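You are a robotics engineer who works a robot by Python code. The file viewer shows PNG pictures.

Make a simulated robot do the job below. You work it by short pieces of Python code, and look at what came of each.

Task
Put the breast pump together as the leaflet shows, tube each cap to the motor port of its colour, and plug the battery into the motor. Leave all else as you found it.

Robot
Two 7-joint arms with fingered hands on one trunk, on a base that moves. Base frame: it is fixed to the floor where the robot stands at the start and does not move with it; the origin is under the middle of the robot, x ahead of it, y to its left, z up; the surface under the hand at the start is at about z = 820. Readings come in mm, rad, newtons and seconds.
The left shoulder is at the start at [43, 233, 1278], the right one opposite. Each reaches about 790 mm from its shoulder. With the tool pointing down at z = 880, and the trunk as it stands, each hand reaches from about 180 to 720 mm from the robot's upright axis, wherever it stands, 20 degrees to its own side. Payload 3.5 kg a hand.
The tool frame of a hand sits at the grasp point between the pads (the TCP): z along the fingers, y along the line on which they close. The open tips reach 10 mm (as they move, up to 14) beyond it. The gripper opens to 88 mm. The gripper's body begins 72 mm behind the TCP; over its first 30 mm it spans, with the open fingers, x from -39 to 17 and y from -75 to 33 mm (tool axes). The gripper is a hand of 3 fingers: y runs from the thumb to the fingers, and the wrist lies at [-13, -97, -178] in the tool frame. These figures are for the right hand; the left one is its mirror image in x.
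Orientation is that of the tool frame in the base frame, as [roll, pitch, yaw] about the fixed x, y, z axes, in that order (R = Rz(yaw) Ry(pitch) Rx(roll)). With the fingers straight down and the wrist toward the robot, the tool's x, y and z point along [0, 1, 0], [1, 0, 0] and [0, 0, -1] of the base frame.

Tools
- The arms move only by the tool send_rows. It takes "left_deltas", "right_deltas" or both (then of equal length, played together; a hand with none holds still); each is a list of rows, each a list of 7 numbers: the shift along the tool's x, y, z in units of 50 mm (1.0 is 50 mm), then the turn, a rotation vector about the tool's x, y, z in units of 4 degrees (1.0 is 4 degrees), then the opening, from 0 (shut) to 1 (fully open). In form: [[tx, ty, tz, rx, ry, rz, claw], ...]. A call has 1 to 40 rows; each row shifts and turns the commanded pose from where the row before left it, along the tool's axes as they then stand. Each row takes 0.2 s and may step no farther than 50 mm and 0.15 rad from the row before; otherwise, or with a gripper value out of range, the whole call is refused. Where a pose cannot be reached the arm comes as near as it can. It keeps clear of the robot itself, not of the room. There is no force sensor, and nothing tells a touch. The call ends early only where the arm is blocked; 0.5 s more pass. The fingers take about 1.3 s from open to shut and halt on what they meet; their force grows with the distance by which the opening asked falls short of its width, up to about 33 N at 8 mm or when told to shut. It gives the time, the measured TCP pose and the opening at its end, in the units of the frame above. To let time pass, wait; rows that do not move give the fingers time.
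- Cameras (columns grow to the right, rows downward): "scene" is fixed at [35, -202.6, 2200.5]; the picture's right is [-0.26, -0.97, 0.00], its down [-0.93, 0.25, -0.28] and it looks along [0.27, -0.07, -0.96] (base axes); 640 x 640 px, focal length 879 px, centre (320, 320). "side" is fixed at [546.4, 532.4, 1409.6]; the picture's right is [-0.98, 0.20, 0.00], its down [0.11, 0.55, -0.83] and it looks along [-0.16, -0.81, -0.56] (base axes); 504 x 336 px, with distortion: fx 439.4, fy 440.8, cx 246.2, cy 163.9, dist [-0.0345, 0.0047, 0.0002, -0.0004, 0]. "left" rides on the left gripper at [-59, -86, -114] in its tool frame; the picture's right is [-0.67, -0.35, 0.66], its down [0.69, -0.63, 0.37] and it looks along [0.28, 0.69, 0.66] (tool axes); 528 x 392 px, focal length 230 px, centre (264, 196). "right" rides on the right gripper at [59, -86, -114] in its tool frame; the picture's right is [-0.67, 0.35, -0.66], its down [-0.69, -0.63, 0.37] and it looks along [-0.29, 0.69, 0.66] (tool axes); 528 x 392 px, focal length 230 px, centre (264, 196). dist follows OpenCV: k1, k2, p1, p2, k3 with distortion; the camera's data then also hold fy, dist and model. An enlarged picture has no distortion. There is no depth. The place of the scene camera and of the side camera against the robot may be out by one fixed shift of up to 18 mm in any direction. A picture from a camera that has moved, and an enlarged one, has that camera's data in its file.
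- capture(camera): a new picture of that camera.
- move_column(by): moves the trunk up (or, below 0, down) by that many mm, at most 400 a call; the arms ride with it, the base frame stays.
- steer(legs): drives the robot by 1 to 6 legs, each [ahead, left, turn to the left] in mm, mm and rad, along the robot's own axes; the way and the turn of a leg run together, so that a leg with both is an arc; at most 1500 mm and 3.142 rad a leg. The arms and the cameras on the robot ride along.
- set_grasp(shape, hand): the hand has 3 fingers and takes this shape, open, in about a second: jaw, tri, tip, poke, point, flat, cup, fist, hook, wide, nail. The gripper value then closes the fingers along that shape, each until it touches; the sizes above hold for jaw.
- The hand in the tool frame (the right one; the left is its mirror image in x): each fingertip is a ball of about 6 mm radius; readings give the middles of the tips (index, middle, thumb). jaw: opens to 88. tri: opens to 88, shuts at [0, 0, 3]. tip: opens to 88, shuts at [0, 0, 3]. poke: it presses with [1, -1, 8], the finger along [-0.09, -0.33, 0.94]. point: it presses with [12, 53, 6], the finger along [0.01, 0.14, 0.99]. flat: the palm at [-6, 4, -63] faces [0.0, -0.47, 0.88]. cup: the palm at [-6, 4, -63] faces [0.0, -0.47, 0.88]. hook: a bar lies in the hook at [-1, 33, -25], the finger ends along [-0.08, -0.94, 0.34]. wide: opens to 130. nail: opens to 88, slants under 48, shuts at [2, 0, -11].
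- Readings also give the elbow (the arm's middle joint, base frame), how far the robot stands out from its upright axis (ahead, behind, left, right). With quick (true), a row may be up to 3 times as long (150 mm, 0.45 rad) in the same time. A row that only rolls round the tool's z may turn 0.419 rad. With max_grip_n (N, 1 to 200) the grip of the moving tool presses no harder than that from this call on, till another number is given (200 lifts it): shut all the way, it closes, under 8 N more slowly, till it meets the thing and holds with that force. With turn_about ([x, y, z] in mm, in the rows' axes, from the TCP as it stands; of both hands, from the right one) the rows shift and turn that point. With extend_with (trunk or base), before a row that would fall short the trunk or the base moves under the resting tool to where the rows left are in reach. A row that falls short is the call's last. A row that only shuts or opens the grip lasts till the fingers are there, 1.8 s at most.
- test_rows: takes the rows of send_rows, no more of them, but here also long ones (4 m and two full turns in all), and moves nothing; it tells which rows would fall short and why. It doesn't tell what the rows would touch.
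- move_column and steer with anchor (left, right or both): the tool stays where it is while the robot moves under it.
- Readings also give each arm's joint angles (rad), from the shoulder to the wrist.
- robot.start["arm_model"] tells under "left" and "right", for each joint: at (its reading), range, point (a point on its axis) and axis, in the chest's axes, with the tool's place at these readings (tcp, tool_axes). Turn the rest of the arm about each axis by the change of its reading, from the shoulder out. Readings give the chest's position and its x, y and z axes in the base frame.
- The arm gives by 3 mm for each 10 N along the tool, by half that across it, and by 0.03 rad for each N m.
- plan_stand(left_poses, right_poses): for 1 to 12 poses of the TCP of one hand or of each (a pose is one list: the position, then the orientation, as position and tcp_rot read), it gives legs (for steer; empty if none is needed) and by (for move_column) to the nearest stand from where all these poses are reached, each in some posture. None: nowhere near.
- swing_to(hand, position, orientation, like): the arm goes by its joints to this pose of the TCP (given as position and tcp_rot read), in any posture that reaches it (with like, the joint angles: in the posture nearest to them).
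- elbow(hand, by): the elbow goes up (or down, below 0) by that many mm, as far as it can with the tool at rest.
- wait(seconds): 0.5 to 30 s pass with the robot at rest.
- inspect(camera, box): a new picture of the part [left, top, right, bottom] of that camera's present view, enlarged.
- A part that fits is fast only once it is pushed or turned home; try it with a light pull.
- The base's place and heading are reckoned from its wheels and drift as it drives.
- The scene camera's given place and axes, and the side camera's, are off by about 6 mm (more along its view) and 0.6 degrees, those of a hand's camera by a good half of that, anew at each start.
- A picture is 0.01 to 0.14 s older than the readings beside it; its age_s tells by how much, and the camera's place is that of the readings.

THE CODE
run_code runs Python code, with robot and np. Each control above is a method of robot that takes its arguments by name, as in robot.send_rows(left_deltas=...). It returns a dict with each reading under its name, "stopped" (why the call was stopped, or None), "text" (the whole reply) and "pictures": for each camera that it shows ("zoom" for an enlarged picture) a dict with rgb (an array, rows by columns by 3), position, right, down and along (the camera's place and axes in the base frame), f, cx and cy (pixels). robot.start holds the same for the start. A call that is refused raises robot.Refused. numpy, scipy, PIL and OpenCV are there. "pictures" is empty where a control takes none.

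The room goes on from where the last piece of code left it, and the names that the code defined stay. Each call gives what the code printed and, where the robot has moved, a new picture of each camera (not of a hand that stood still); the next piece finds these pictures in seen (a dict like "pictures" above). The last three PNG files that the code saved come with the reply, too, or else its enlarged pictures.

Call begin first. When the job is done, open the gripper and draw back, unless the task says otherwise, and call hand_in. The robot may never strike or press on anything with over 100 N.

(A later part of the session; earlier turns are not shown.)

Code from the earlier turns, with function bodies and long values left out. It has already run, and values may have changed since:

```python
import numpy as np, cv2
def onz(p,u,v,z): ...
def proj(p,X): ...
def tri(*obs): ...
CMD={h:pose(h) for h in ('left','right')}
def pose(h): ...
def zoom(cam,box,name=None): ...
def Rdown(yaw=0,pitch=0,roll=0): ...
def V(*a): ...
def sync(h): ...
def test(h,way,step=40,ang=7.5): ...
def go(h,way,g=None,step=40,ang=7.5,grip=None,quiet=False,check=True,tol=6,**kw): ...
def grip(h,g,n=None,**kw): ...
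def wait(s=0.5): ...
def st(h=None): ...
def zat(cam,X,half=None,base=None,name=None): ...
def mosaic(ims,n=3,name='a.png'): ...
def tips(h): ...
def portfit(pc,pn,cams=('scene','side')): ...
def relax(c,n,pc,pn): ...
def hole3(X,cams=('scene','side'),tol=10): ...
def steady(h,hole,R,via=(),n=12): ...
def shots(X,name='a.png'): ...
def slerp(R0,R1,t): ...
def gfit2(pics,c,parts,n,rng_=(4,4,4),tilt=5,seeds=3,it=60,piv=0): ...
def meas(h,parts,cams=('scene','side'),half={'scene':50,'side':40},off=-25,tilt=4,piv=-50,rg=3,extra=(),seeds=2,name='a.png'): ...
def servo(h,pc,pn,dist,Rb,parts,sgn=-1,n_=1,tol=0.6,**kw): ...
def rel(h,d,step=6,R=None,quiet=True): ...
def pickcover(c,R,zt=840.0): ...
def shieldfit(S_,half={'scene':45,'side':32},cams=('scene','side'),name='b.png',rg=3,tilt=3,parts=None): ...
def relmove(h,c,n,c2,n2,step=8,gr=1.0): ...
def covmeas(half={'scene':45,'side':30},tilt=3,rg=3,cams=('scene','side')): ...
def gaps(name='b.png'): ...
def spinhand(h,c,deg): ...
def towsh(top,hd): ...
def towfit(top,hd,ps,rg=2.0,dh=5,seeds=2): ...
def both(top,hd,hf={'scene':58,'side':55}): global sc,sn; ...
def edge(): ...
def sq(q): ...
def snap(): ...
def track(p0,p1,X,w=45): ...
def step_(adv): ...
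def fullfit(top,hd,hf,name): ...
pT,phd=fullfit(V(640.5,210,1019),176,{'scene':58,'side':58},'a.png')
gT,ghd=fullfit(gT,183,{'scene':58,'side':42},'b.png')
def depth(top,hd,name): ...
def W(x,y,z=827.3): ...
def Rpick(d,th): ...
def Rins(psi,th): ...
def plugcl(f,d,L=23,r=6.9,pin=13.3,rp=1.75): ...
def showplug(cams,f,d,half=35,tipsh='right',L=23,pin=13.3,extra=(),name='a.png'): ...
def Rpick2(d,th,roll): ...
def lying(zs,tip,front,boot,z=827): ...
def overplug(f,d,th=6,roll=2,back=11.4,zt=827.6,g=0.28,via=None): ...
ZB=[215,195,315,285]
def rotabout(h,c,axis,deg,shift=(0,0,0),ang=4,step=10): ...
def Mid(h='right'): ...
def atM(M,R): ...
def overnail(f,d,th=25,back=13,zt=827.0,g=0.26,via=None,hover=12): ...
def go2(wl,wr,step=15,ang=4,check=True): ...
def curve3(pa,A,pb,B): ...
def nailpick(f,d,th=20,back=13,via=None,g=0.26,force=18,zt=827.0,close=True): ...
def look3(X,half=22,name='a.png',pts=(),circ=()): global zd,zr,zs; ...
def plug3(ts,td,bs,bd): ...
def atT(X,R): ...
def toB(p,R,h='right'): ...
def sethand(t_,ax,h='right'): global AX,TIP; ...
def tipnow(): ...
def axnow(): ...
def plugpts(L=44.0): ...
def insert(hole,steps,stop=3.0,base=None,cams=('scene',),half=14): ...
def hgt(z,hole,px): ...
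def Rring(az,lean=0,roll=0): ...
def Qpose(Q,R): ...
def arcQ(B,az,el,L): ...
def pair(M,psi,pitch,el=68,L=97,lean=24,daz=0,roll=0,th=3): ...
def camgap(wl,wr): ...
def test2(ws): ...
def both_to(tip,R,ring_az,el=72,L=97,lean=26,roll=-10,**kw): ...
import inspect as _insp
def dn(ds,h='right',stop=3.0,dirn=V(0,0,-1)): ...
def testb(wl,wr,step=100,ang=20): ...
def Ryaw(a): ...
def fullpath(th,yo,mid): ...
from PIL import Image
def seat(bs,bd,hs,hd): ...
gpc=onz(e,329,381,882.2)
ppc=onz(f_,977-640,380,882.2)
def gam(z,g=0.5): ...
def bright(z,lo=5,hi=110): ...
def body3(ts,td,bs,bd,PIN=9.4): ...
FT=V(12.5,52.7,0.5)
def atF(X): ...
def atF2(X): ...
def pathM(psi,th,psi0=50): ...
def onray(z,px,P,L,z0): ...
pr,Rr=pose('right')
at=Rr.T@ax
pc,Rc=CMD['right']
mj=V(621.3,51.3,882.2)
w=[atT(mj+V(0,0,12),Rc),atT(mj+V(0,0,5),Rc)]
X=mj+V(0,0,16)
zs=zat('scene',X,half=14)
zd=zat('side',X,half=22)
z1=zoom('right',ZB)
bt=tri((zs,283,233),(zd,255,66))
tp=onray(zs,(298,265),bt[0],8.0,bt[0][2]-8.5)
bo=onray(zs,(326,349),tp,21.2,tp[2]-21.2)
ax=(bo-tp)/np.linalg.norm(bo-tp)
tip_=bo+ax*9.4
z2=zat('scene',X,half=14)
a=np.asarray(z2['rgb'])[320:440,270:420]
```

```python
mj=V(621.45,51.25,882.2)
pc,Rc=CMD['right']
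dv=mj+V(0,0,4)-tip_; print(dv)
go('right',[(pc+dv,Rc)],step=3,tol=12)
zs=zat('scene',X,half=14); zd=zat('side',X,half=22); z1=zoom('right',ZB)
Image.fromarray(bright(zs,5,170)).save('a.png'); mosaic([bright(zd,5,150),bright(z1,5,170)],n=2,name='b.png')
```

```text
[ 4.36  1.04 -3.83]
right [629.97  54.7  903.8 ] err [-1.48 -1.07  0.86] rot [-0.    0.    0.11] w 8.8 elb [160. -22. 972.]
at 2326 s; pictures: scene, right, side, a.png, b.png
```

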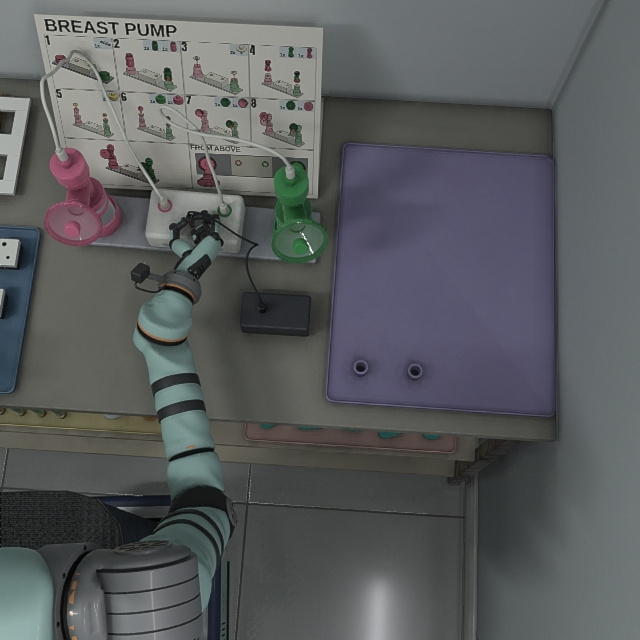

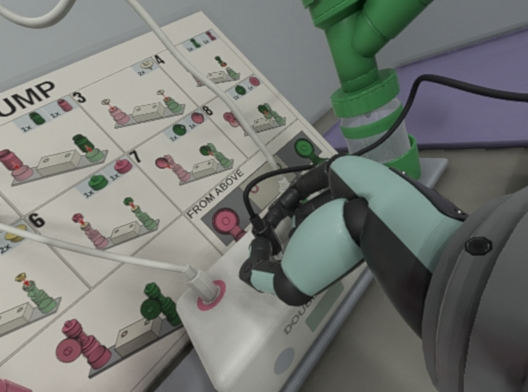

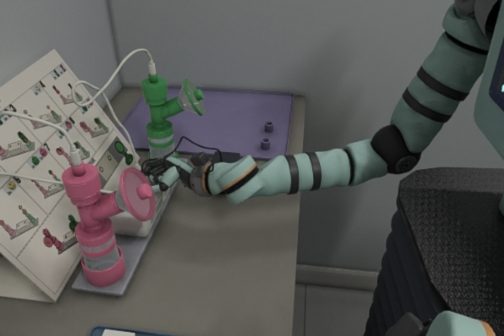

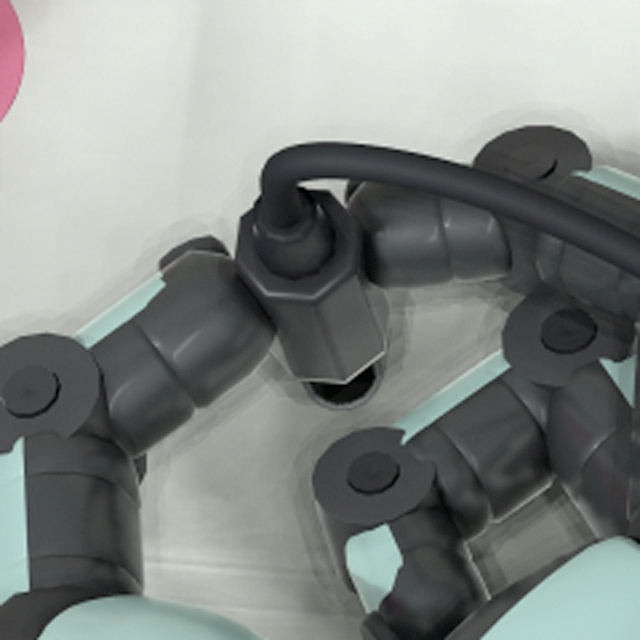

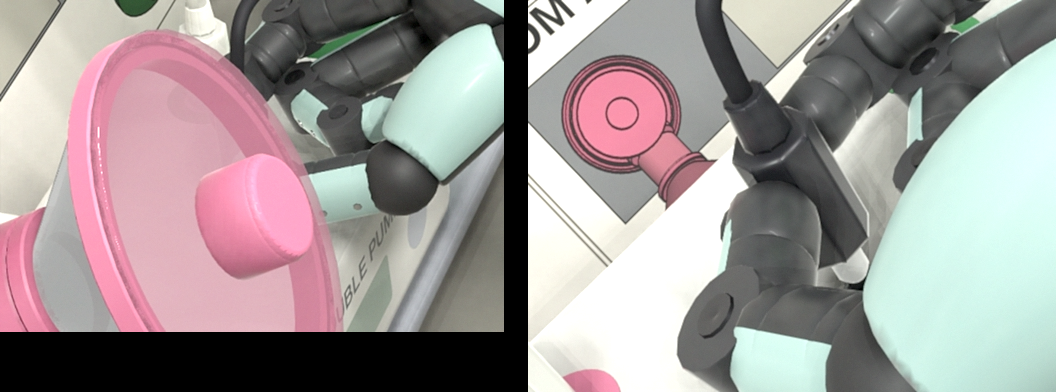

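```python
pc,Rc=CMD['right']
B0=(pc+V(0.6,0.3,0),Rc.copy()); P0=pose('right')[0]+V(0.9,0.5,0)
dn([3,6,9,11.5],stop=3.5)
zs=zat('scene',X,half=14); z1=zoom('right',ZB)
Image.fromarray(bright(zs,5,170)).save('a.png'); Image.fromarray(bright(z1,5,170)).save('b.png')
print(pose('right')[0],tips('right'))
```

```text
cmd 3.0 got 2.4 lag 0.6 lat [0.74 1.15 0.  ]
cmd 6.0 got 4.9 lag 1.1 lat [-0.7   0.42  0.  ]
cmd 9.0 got 8.2 lag 0.8 lat [-0.79 -1.1   0.  ]
cmd 11.5 got 9.5 lag 2.0 lat [-0.13 -0.86  0.  ]
[630.73  54.34 894.3 ] [[  2.1   8.1 -11.9]
 [ -7.9  -2.4 -49.1]
 [  4.2 -10.9 -11.9]]
at 2329 s; pictures: scene, right, side, a.png, b.png
```

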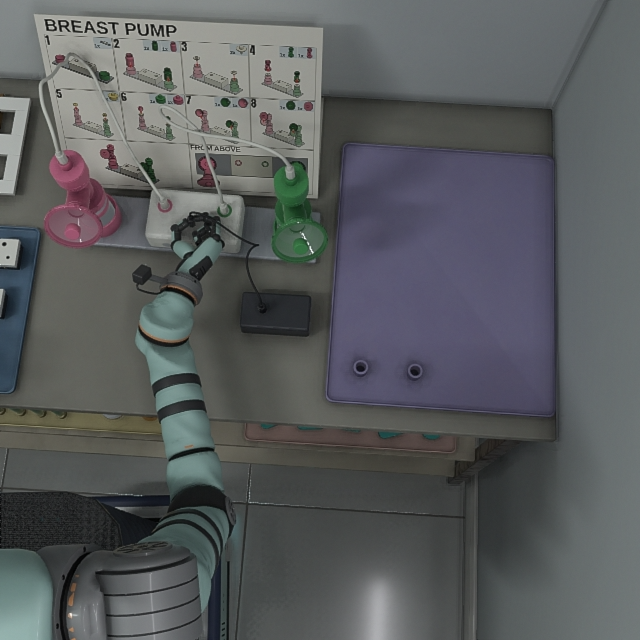

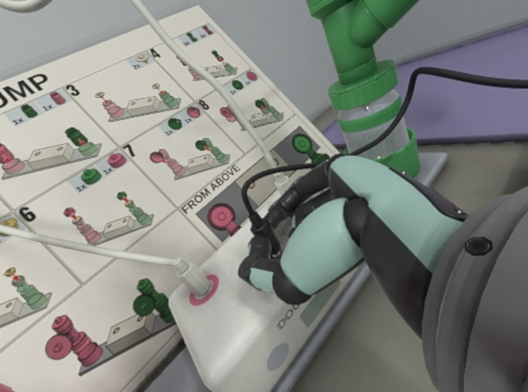

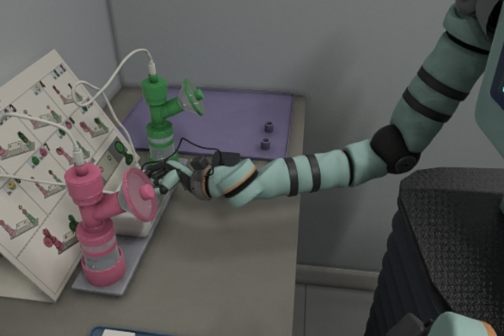

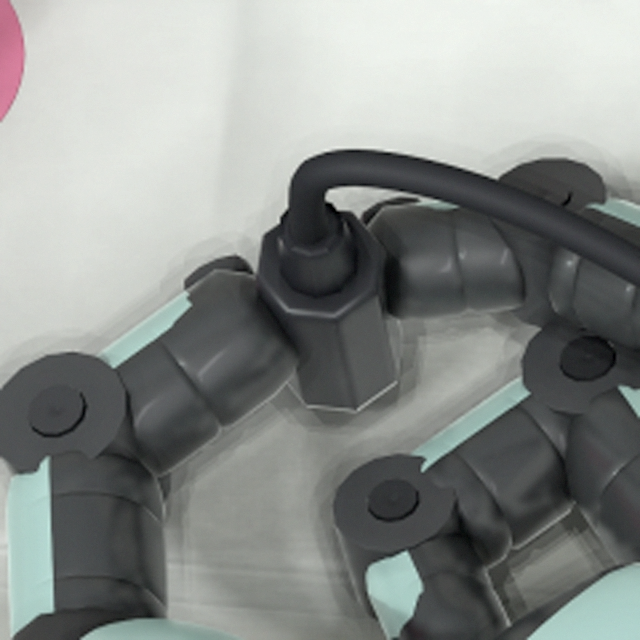

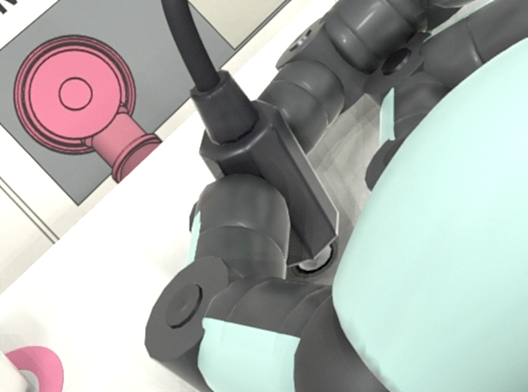

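```python
dn([14,16.5,19],stop=6)
zs=zat('scene',X,half=14); z1=zoom('right',ZB)
Image.fromarray(bright(zs,5,170)).save('a.png'); Image.fromarray(bright(z1,5,170)).save('b.png')
print(pose('right')[0],tips('right'))
```

```text
cmd 14.0 got 10.8 lag 3.2 lat [0.69 0.39 0.  ]
cmd 16.5 got 14.2 lag 2.3 lat [-0.17 -0.45  0.  ]
cmd 19.0 got 14.6 lag 4.4 lat [-0.56 -0.27  0.  ]
[630.31  54.93 889.2 ] [[  2.1   8.1 -11.9]
 [ -7.9  -2.4 -49.1]
 [  4.2 -10.9 -11.9]]
at 2333 s; pictures: scene, right, side, a.png, b.png
```

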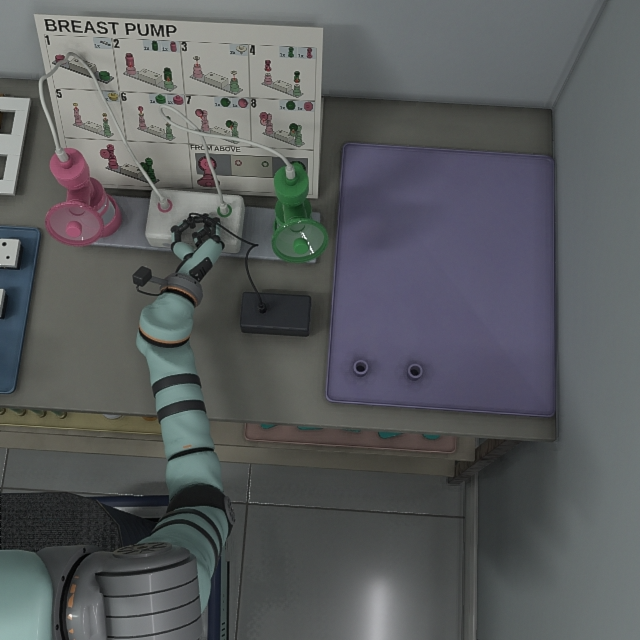

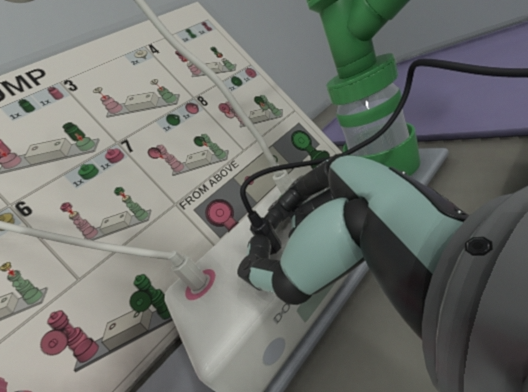

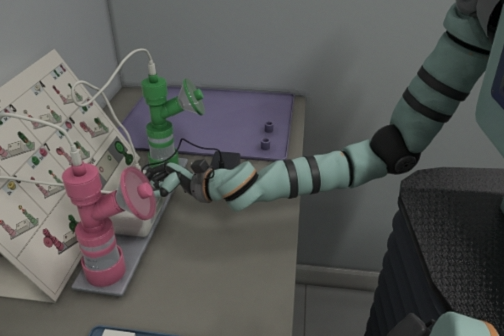

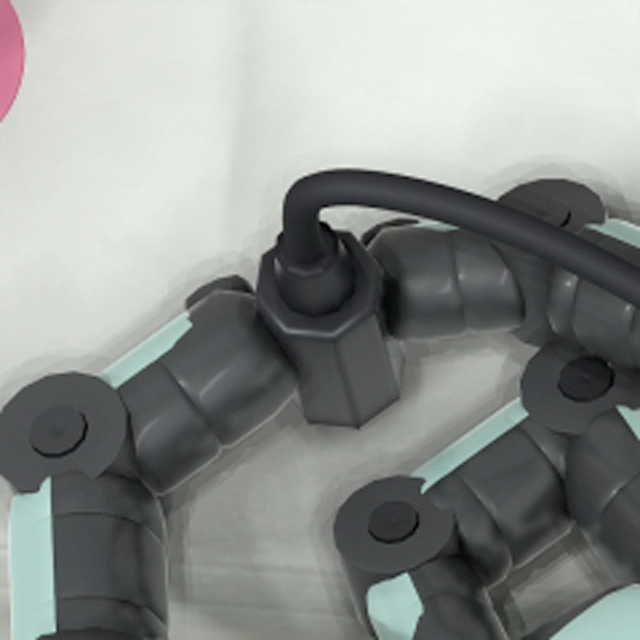

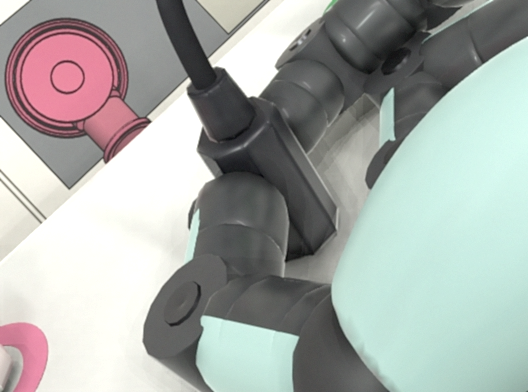

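```python
dn([15,12,9.5],stop=8)
zb=zoom('right',ZB)
dn([13],stop=8)
grip('right',0.26)
pc,Rc=CMD['right']
p1=pc-Rc[:,2]*22+V(0,0,2)
go('right',[(p1,Rc),(p1+V(-50,12,8),Rc),(p1+V(-110,30,25),Rc)],step=10,tol=14)
wait(1.0)
zs=zat('scene',X,half=14)
Image.fromarray(bright(zs,5,170)).save('a.png'); Image.fromarray(bright(zb,5,170)).save('b.png')
st()
```

```text
cmd 15.0 got 14.0 lag 1.0 lat [-0.37 -0.2   0.  ]
cmd 12.0 got 12.9 lag -0.9 lat [0.13 0.19 0.  ]
cmd 9.5 got 11.4 lag -1.9 lat [0.33 1.11 0.  ]
cmd 13.0 got 12.7 lag 0.3 lat [0.66 0.48 0.  ]
right [631.88  55.59 889.8 ] err [-0.17 -0.48 -0.14] rot [-0.08 -0.1  -0.05] w 23.4 elb [163. -24. 973.]
right [502.5  73.4 921.9] err [-0.54 -3.53 -1.26] rot [ 0.02 -0.05 -0.01] w 23.0 elb [ 36. -24. 956.]
left [332.26 560.41 998.1 ] x [-0.18  0.98  0.  ] y [0.98 0.18 0.01] z [ 0.01  0.   -1.  ] w 62.2 J [ 1.59  1.67 -2.12  2.5   0.7  -1.09  2.04] el [  98.  742. 1346.]
right [502.5  73.4 921.5] x [0.25 0.12 0.96] y [ 0.43 -0.9  -0.  ] z [ 0.86  0.42 -0.28] w 23.0 J [-0.12  0.05 -0.34  1.85 -0.85 -0.81  2.7 ] el [ 35. -25. 955.]
at 2342 s; pictures: scene, right, side, a.png, b.png
```

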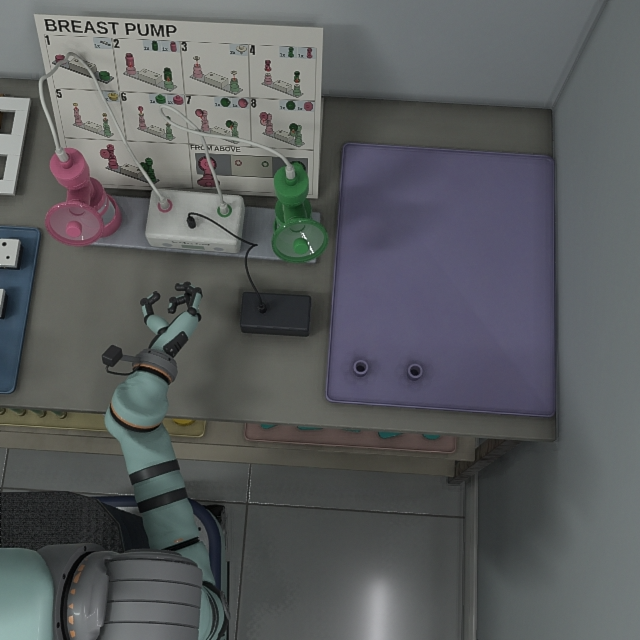

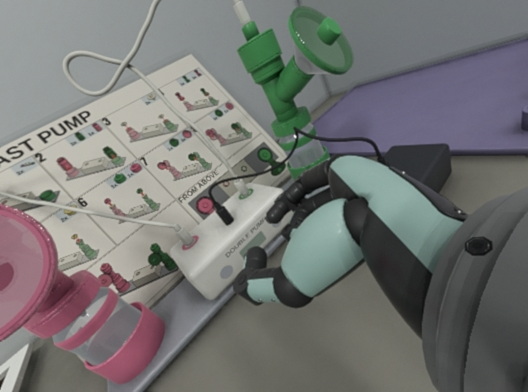

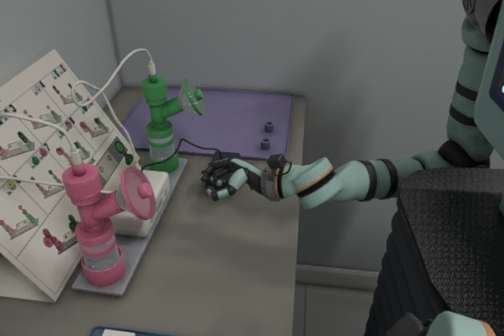

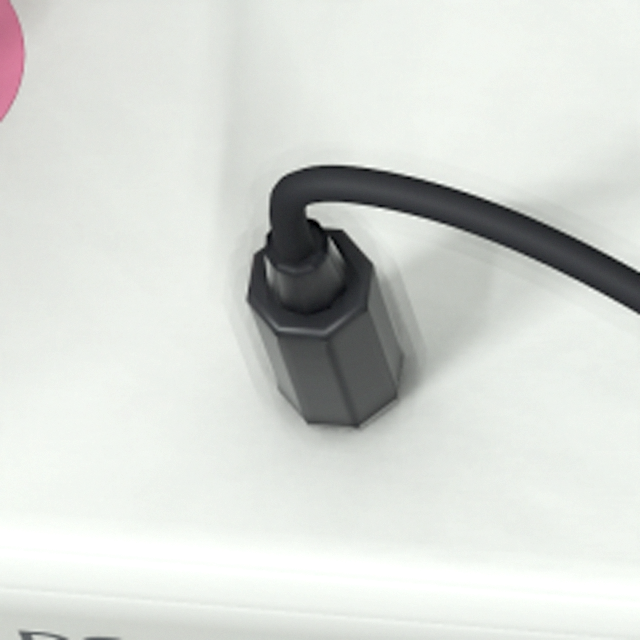

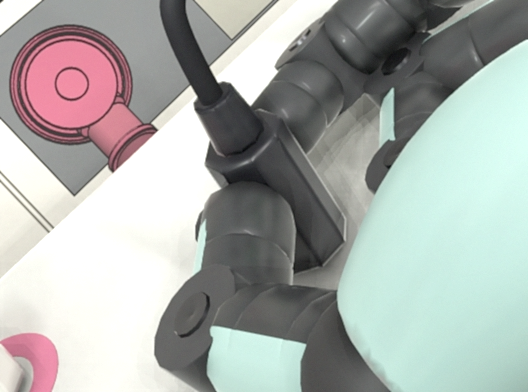

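```python
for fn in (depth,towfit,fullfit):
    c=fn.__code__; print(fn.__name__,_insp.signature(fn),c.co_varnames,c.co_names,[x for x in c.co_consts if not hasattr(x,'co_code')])
print(pT,gT)
a=zoom('scene',[30,10,330,210]); Image.fromarray(a['rgb']).save('a.png')
zp=zat('scene',V(600,210,1000),half=60); zg=zat('scene',V(600,-110,1000),half=60)
mosaic([zp['rgb'],zg['rgb']],n=2,name='b.png')
dp=zat('side',V(610,210,950),half=85); dg=zat('side',V(610,-110,960),half=85)
mosaic([dp['rgb'],dg['rgb']],n=2,name='c.png')
```

```text
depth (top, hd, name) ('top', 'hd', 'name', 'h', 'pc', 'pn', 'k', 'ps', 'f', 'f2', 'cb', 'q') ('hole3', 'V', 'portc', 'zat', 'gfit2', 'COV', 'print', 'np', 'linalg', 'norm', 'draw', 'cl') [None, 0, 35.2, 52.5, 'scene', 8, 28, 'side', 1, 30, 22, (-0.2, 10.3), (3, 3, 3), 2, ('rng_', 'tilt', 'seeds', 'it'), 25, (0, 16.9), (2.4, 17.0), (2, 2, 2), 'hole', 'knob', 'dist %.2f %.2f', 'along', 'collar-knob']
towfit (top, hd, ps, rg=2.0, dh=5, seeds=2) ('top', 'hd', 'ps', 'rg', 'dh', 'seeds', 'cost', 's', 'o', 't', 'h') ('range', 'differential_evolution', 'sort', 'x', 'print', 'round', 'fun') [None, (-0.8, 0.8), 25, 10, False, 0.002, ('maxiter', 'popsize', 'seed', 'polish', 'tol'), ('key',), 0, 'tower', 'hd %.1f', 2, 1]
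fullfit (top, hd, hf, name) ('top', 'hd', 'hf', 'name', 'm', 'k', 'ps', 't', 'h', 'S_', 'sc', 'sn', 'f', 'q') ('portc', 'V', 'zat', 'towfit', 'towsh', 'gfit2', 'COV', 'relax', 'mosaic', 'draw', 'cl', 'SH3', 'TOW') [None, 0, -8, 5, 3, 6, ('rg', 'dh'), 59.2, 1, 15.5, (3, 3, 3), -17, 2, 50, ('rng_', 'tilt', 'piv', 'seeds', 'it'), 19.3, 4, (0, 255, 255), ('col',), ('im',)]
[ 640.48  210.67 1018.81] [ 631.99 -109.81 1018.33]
at 2342 s; pictures: a.png, b.png, c.png
```

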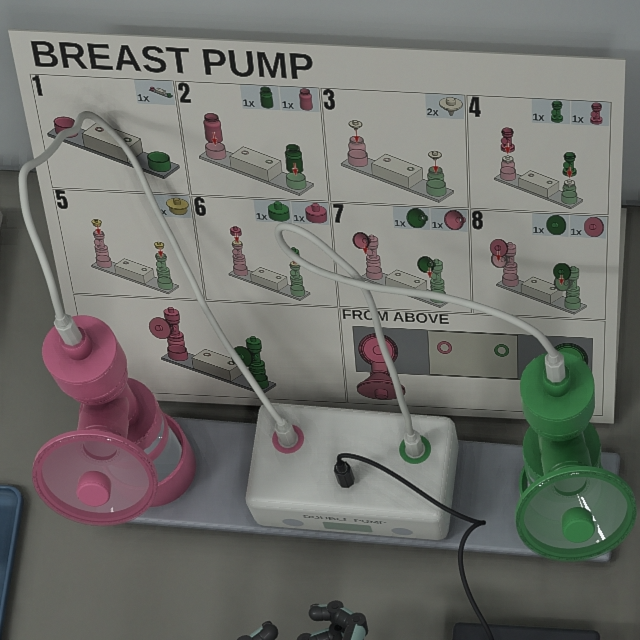

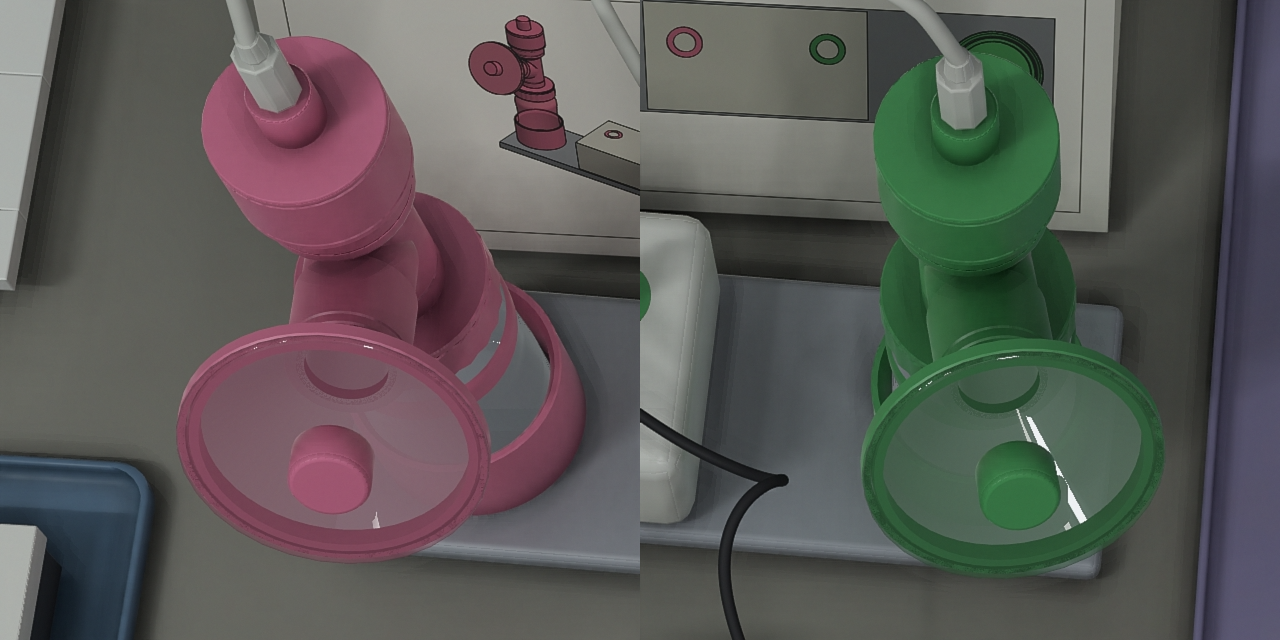

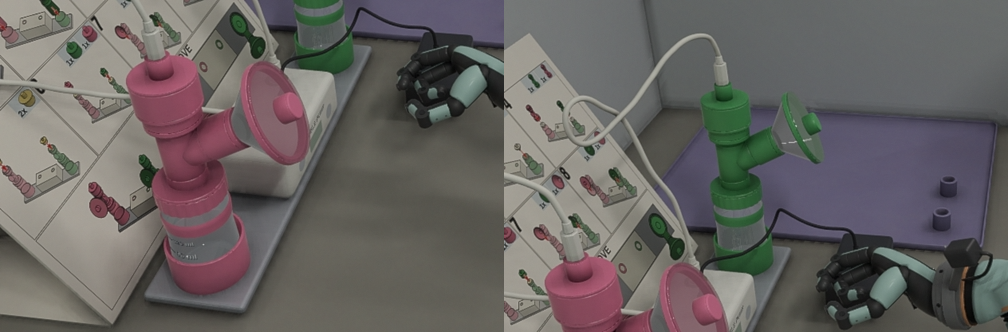

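```python
def head(zs_,zd_,ks,kd,cs,cd):
    k=tri((zs_,*ks),(zd_,*kd)); c=tri((zs_,*cs),(zd_,*cd)); a=k[0]-c[0]
    print('knob',k,'cap',c,'heading %.1f'%(np.degrees(np.arctan2(a[1],a[0]))%360),'r %.1f dz %.1f'%(np.hypot(a[0],a[1]),a[2]))
    return k[0],c[0]
kp,cp=head(zp,dp,(331,485),(293,107),(284,102),(157,57))
kg,cg=head(zg,dg,(379,500),(312,122),(325,105),(218,83))
print('plate dir',np.degrees(np.arctan2(*(ppc-gpc)[[1,0]])))
```

```text
knob (array([ 550.58,  198.13, 1005.16]), array([0.41, 0.41])) cap (array([ 641.64,  211.95, 1051.38]), array([1.27, 1.27])) heading 188.6 r 92.1 dz -46.2
knob (array([ 545.81, -130.6 , 1006.86]), array([0.02, 0.02])) cap (array([ 637.83, -110.46, 1054.21]), array([0.19, 0.19])) heading 192.3 r 94.2 dz -47.4
plate dir 88.6409769680414
at 2342 s; pictures: none, as the robot has not moved
```

```python
sync('right'); pc,Rc=CMD['right']
w=[(V(460,50,960),slerp(Rc,Rdown(0),0.4)),(V(430,-20,1030),Rdown(0)),(V(420,-120,1050),Rdown(0))]
print(test('right',w,step=25,ang=6)[:200])
go('right',w,step=25,ang=6,tol=14)
r=robot.set_grasp(shape='point',hand='right'); print(r['stopped']); sync('right')
Rr=Rdown(0)
def atF(X): return (X-Rr@FT,Rr)
def kgeo(k,c):
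    a=(k-c)*V(1,1,0); a/=np.linalg.norm(a); s=V(a[1],-a[0],0)   # s points to the robot's left
    n=a*np.cos(np.radians(27))+V(0,0,np.sin(np.radians(27)))
    return k-n*4.5, s
K,s=kgeo(kg,cg); print(K,s)
A_=K-s*(10+6+7)
w=[atF(A_+V(-40,0,30)),atF(A_+V(-12,0,8)),atF(A_)]
print(test('right',w+[atF(A_+s*35)],step=15))
go('right',w,step=12,tol=12)
st()
zg=zat('scene',V(600,-110,1000),half=60); dg=zat('side',V(570,-120,1005),half=45); zr=zat('right',K,half=60)
```

```text
every row is in reach
right [ 419.7  -119.37 1050.5 ] err [-0.3   0.63  0.5 ] rot [-0.17 -0.26  0.14] w 23.0 elb [ 103. -294. 1141.]
None
[ 549.73 -129.74 1004.82] [-0.21  0.98  0.  ]
every row is in reach
right [ 501.   -163.44 1006.5 ] err [-0.94  1.27  1.18] rot [-0.06  0.09  0.14] w 0.0 elb [ 139. -269. 1110.]
left [332.13 558.99 998.6 ] x [-0.17  0.98  0.  ] y [0.98 0.17 0.  ] z [ 0.  0. -1.] w 62.2 J [ 1.59  1.67 -2.12  2.5   0.7  -1.09  2.05] el [  98.  742. 1346.]
right [ 501.   -163.44 1006.5 ] x [-0.  1. -0.] y [ 1.  0. -0.] z [-0. -0. -1.] w 0.0 J [ 0.16  1.03  0.03  1.92  1.29 -1.54  0.87] el [ 139. -269. 1110.]
at 2352 s; pictures: scene, right, side, 5148_zoom.png, 5150_zoom.png, 5152_zoom.png
```

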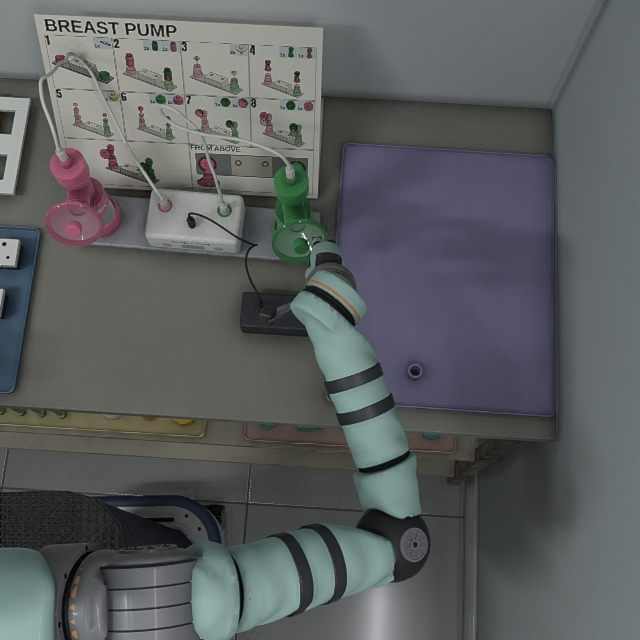

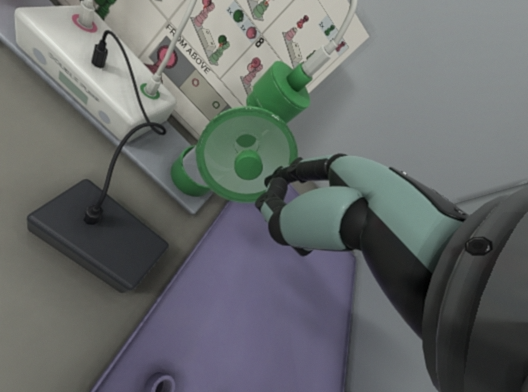

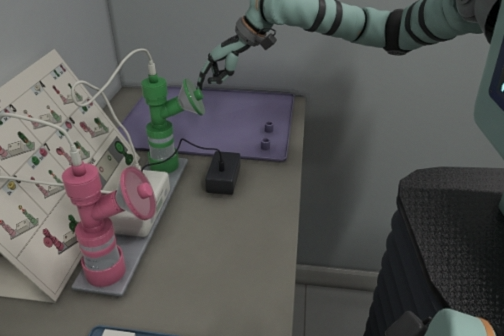

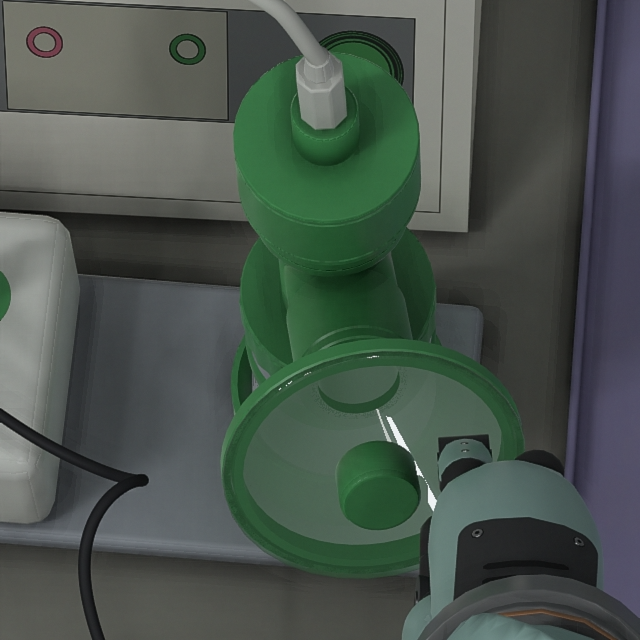

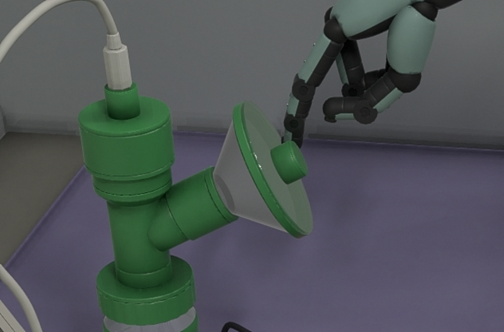

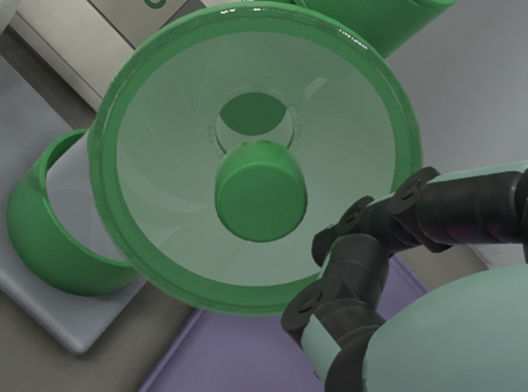

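```python
def arcpt(A,c,deg): return c*V(1,1,0)+Ryaw(deg)@((A-c)*V(1,1,0))+V(0,0,A[2])
w=[atF(arcpt(A_,cg,-a_)) for a_ in (4,8,12,16.5)]
go('right',w,step=2,tol=12)
zg1=zat('scene',V(600,-110,1000),half=60)
go('right',[atF(arcpt(A_,cg,-11))],step=3,tol=12)
wait(1.5)
zg=zat('scene',V(600,-110,1000),half=60); dg=zat('side',V(590,-115,1020),half=45)
mosaic([zg1['rgb'],zg['rgb']],n=2,name='a.png'); Image.fromarray(dg['rgb']).save('b.png')
```

```text
right [ 492.59 -137.46 1005.6 ] err [-0.92  1.91  0.28] rot [-0.06 -0.02  0.14] w 0.0 elb [ 144. -265. 1104.]
right [ 493.81 -145.94 1007.1 ] err [-1.7   2.13  1.78] rot [-0.06 -0.02  0.14] w 80.6 elb [ 140. -269. 1107.]
at 2358 s; pictures: scene, right, side, a.png, b.png
```

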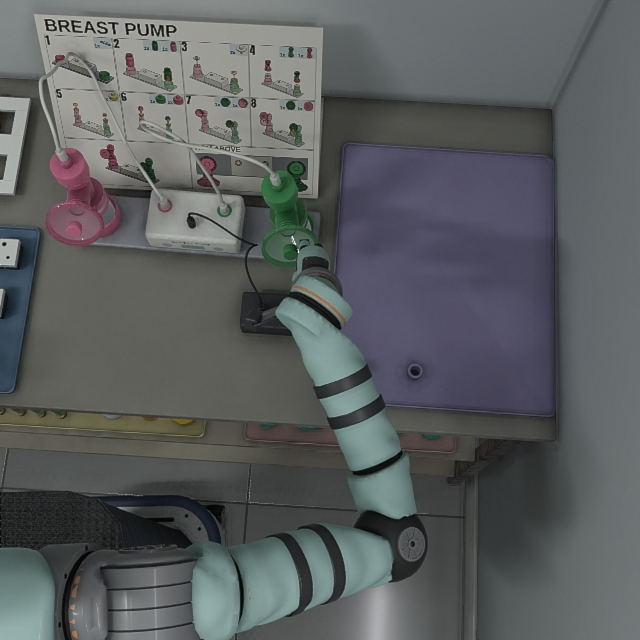

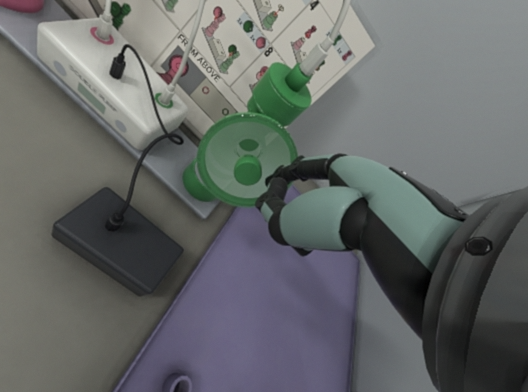

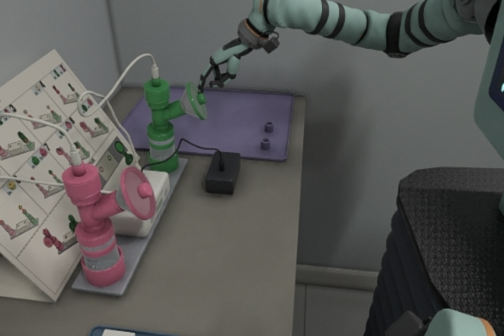

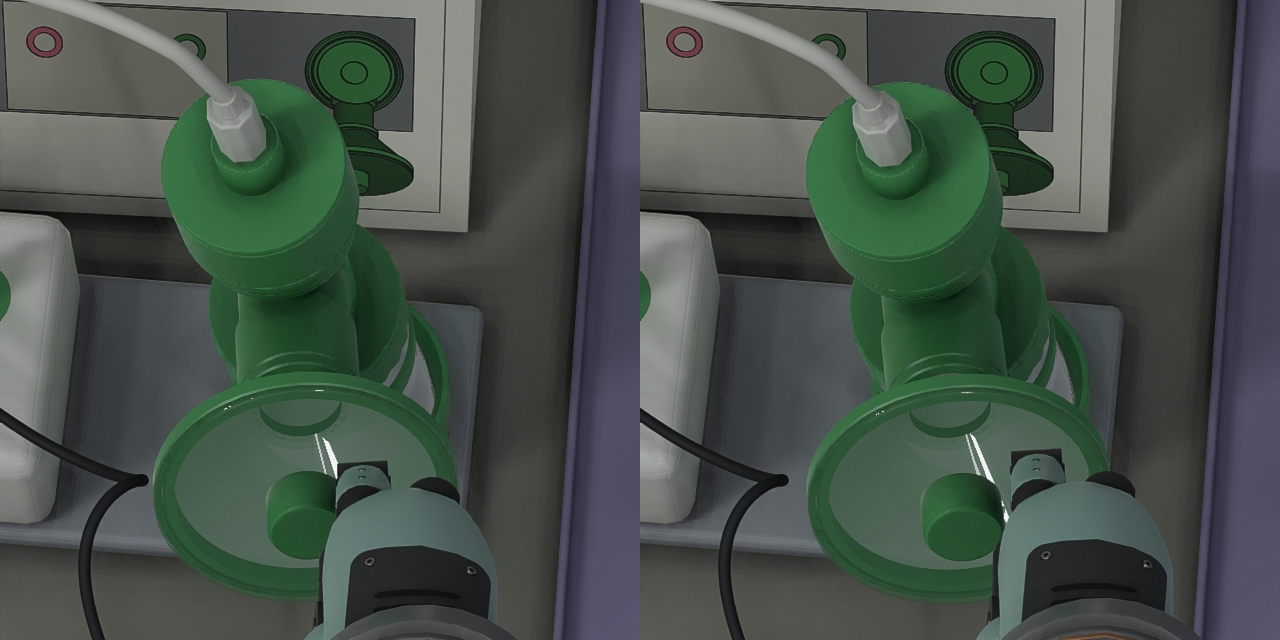

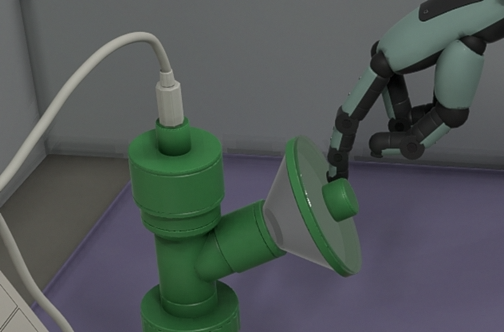

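```python
go('right',[atF(arcpt(A_,cg,0)+V(-5,0,0)),atF(A_+V(-60,-10,40))],step=6,tol=12)
wait(3.0)
zg=zat('scene',V(600,-110,1000),half=60); dg=zat('side',V(610,-110,960),half=85)
Image.fromarray(zg['rgb']).save('a.png'); Image.fromarray(dg['rgb']).save('b.png')
```

```text
right [ 440.73 -173.34 1046.5 ] err [-1.22  1.37  1.18] rot [-0.06 -0.02  0.14] w 80.6 elb [  93. -293. 1137.]
at 2364 s; pictures: scene, right, side, a.png, b.png
```

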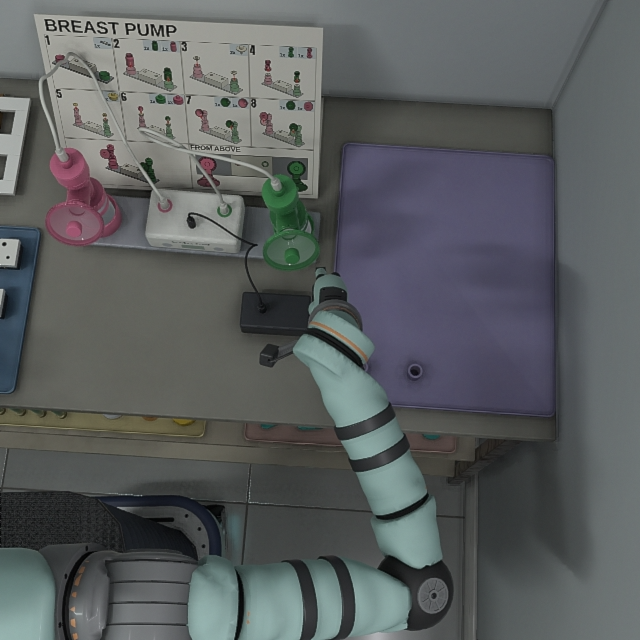

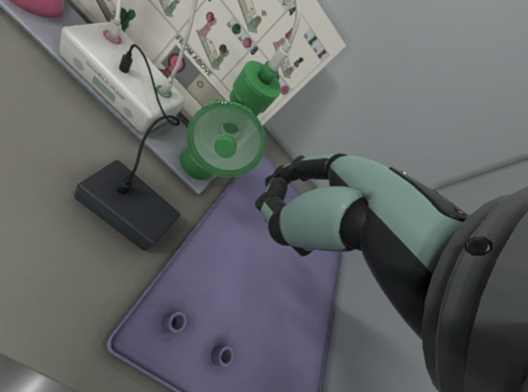

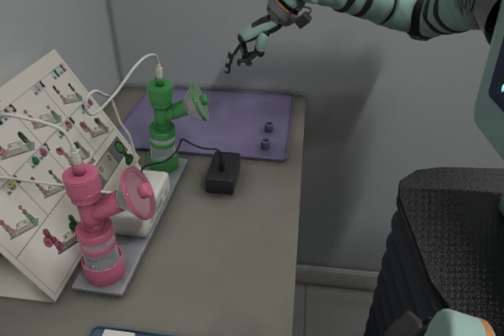

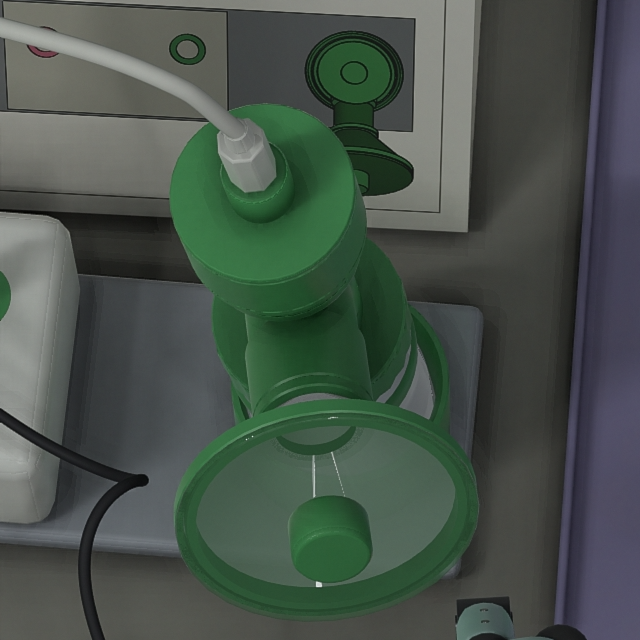

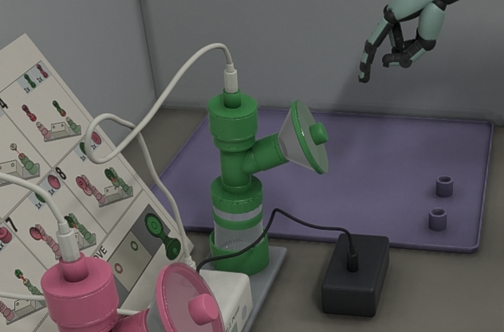

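```python
go('right',[(V(420,-170,1090),Rdown(0))],step=20,tol=12)
r=robot.set_grasp(shape='nail',hand='right'); print(r['stopped']); sync('right')
grip('right',0.26,n=5)
Rn=Rins(45,16)
w=[(V(480,-165,1115),slerp(Rdown(0),Rn,0.6)),(V(545,-150,1115),Rn)]
print(test('right',w,step=20,ang=6)[:200])
go('right',w,step=20,ang=6,tol=14)
st()
X=V(622,-95,1065)
zs=zat('scene',X,half=24); zd=zat('side',X,half=28)
```

```text
right [ 418.75 -167.37 1092.2 ] err [-1.25  2.63  2.2 ] rot [-0.11 -0.03  0.14] w 80.6 elb [  84. -307. 1173.]
None
right [ 419.04 -167.59 1091.8 ] err [ 0.29 -0.22 -0.4 ] rot [-0.    0.07 -0.  ] w 22.2 elb [  84. -307. 1173.]
every row is in reach
right [ 544.55 -149.51 1113.9 ] err [-0.45  0.49 -1.1 ] rot [-0.07 -0.1  -0.02] w 22.9 elb [ 113. -155.  992.]
left [331.75 559.17 998.7 ] x [-0.18  0.98  0.  ] y [0.98 0.18 0.01] z [ 0.01  0.   -1.  ] w 62.2 J [ 1.59  1.67 -2.12  2.5   0.7  -1.09  2.04] el [  98.  742. 1346.]
right [ 544.55 -149.51 1113.9 ] x [0.19 0.2  0.96] y [ 0.71 -0.71  0.  ] z [ 0.68  0.68 -0.28] w 22.9 J [ 0.09  0.46  0.5   2.01  1.09 -1.06  1.42] el [ 113. -155.  992.]
at 2372 s; pictures: scene, right, side, 5181_zoom.png, 5183_zoom.png
```

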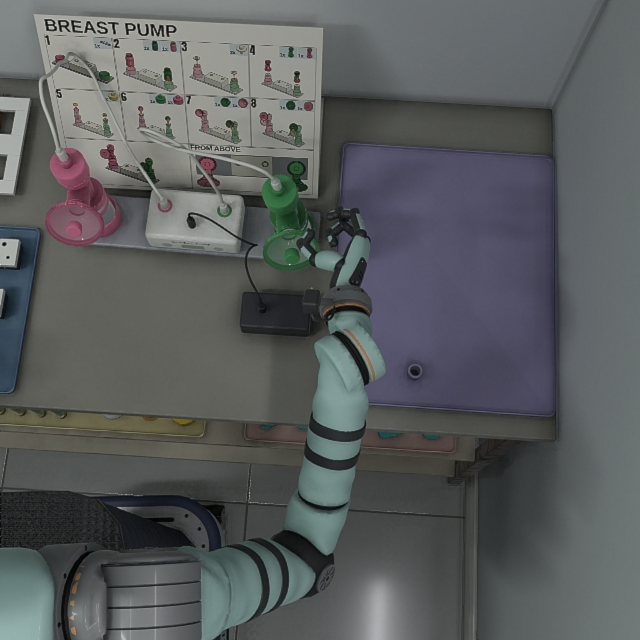

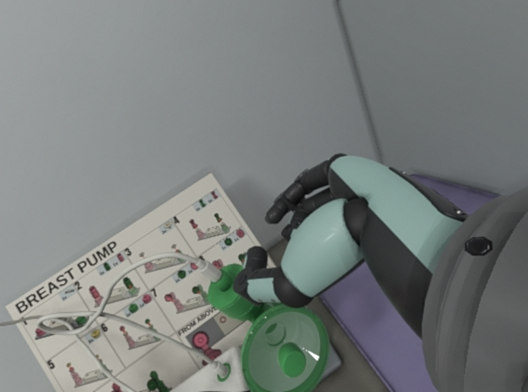

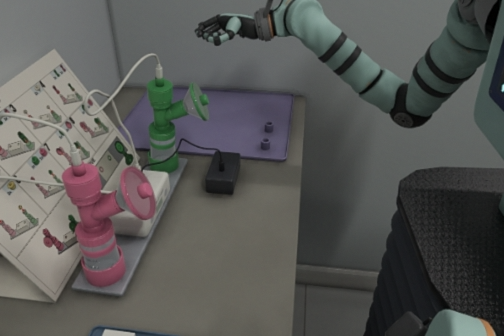

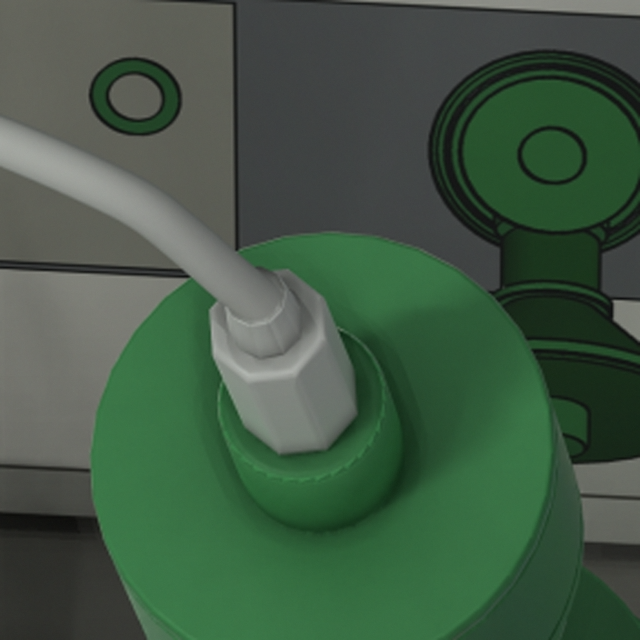

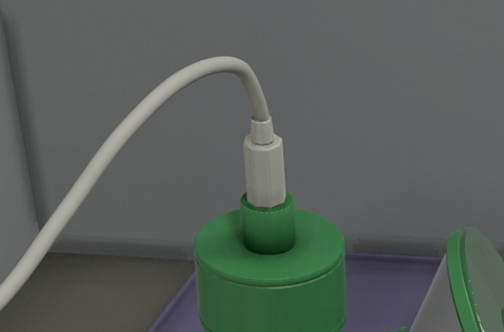

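```python
tp=tri((zs,269,324),(zd,263,140)); bo=tri((zs,300,398),(zd,267,200)); print(tp,bo)
kg,cg=head(zg,dg,(332,550),(322,133),(256,170),(232,90))
axg=(bo[0]-tp[0])/np.linalg.norm(bo[0]-tp[0]); print(axg)
Mg=tp[0]+axg*8.5
Rn=Rins(54,16)
NG3=V(2.2,-1.5,-10.3)
pn=Mg-Rn@NG3
w=[(pn-Rn[:,2]*40+V(0,0,8),Rn),(pn-Rn[:,2]*18,Rn),(pn,Rn)]
print(test('right',w,step=10,ang=4)[:200])
go('right',w,step=10,ang=4,tol=14)
wait(0.5)
zs=zat('scene',X,half=24); zd=zat('side',X,half=28); print(proj(zs,Mg),proj(zd,Mg))
```

```text
(array([ 615.88,  -91.  , 1076.51]), array([0.02, 0.02])) (array([ 617.8 ,  -93.07, 1054.51]), array([0.14, 0.14]))
knob (array([ 532.81, -118.75, 1000.55]), array([0.23, 0.23])) cap (array([ 617.66,  -93.81, 1054.71]), array([0.19, 0.19])) heading 196.4 r 88.4 dz -54.2
[ 0.09 -0.09 -0.99]
every row is in reach
right [ 624.52  -86.73 1063.6 ] err [ 1.23 -1.57  0.48] rot [-0.02  0.22 -0.06] w 22.9 elb [ 175. -125. 1004.]
[281.06 353.29] [264.37 163.16]
at 2376 s; pictures: scene, right, side, 5190_zoom.png, 5192_zoom.png
```

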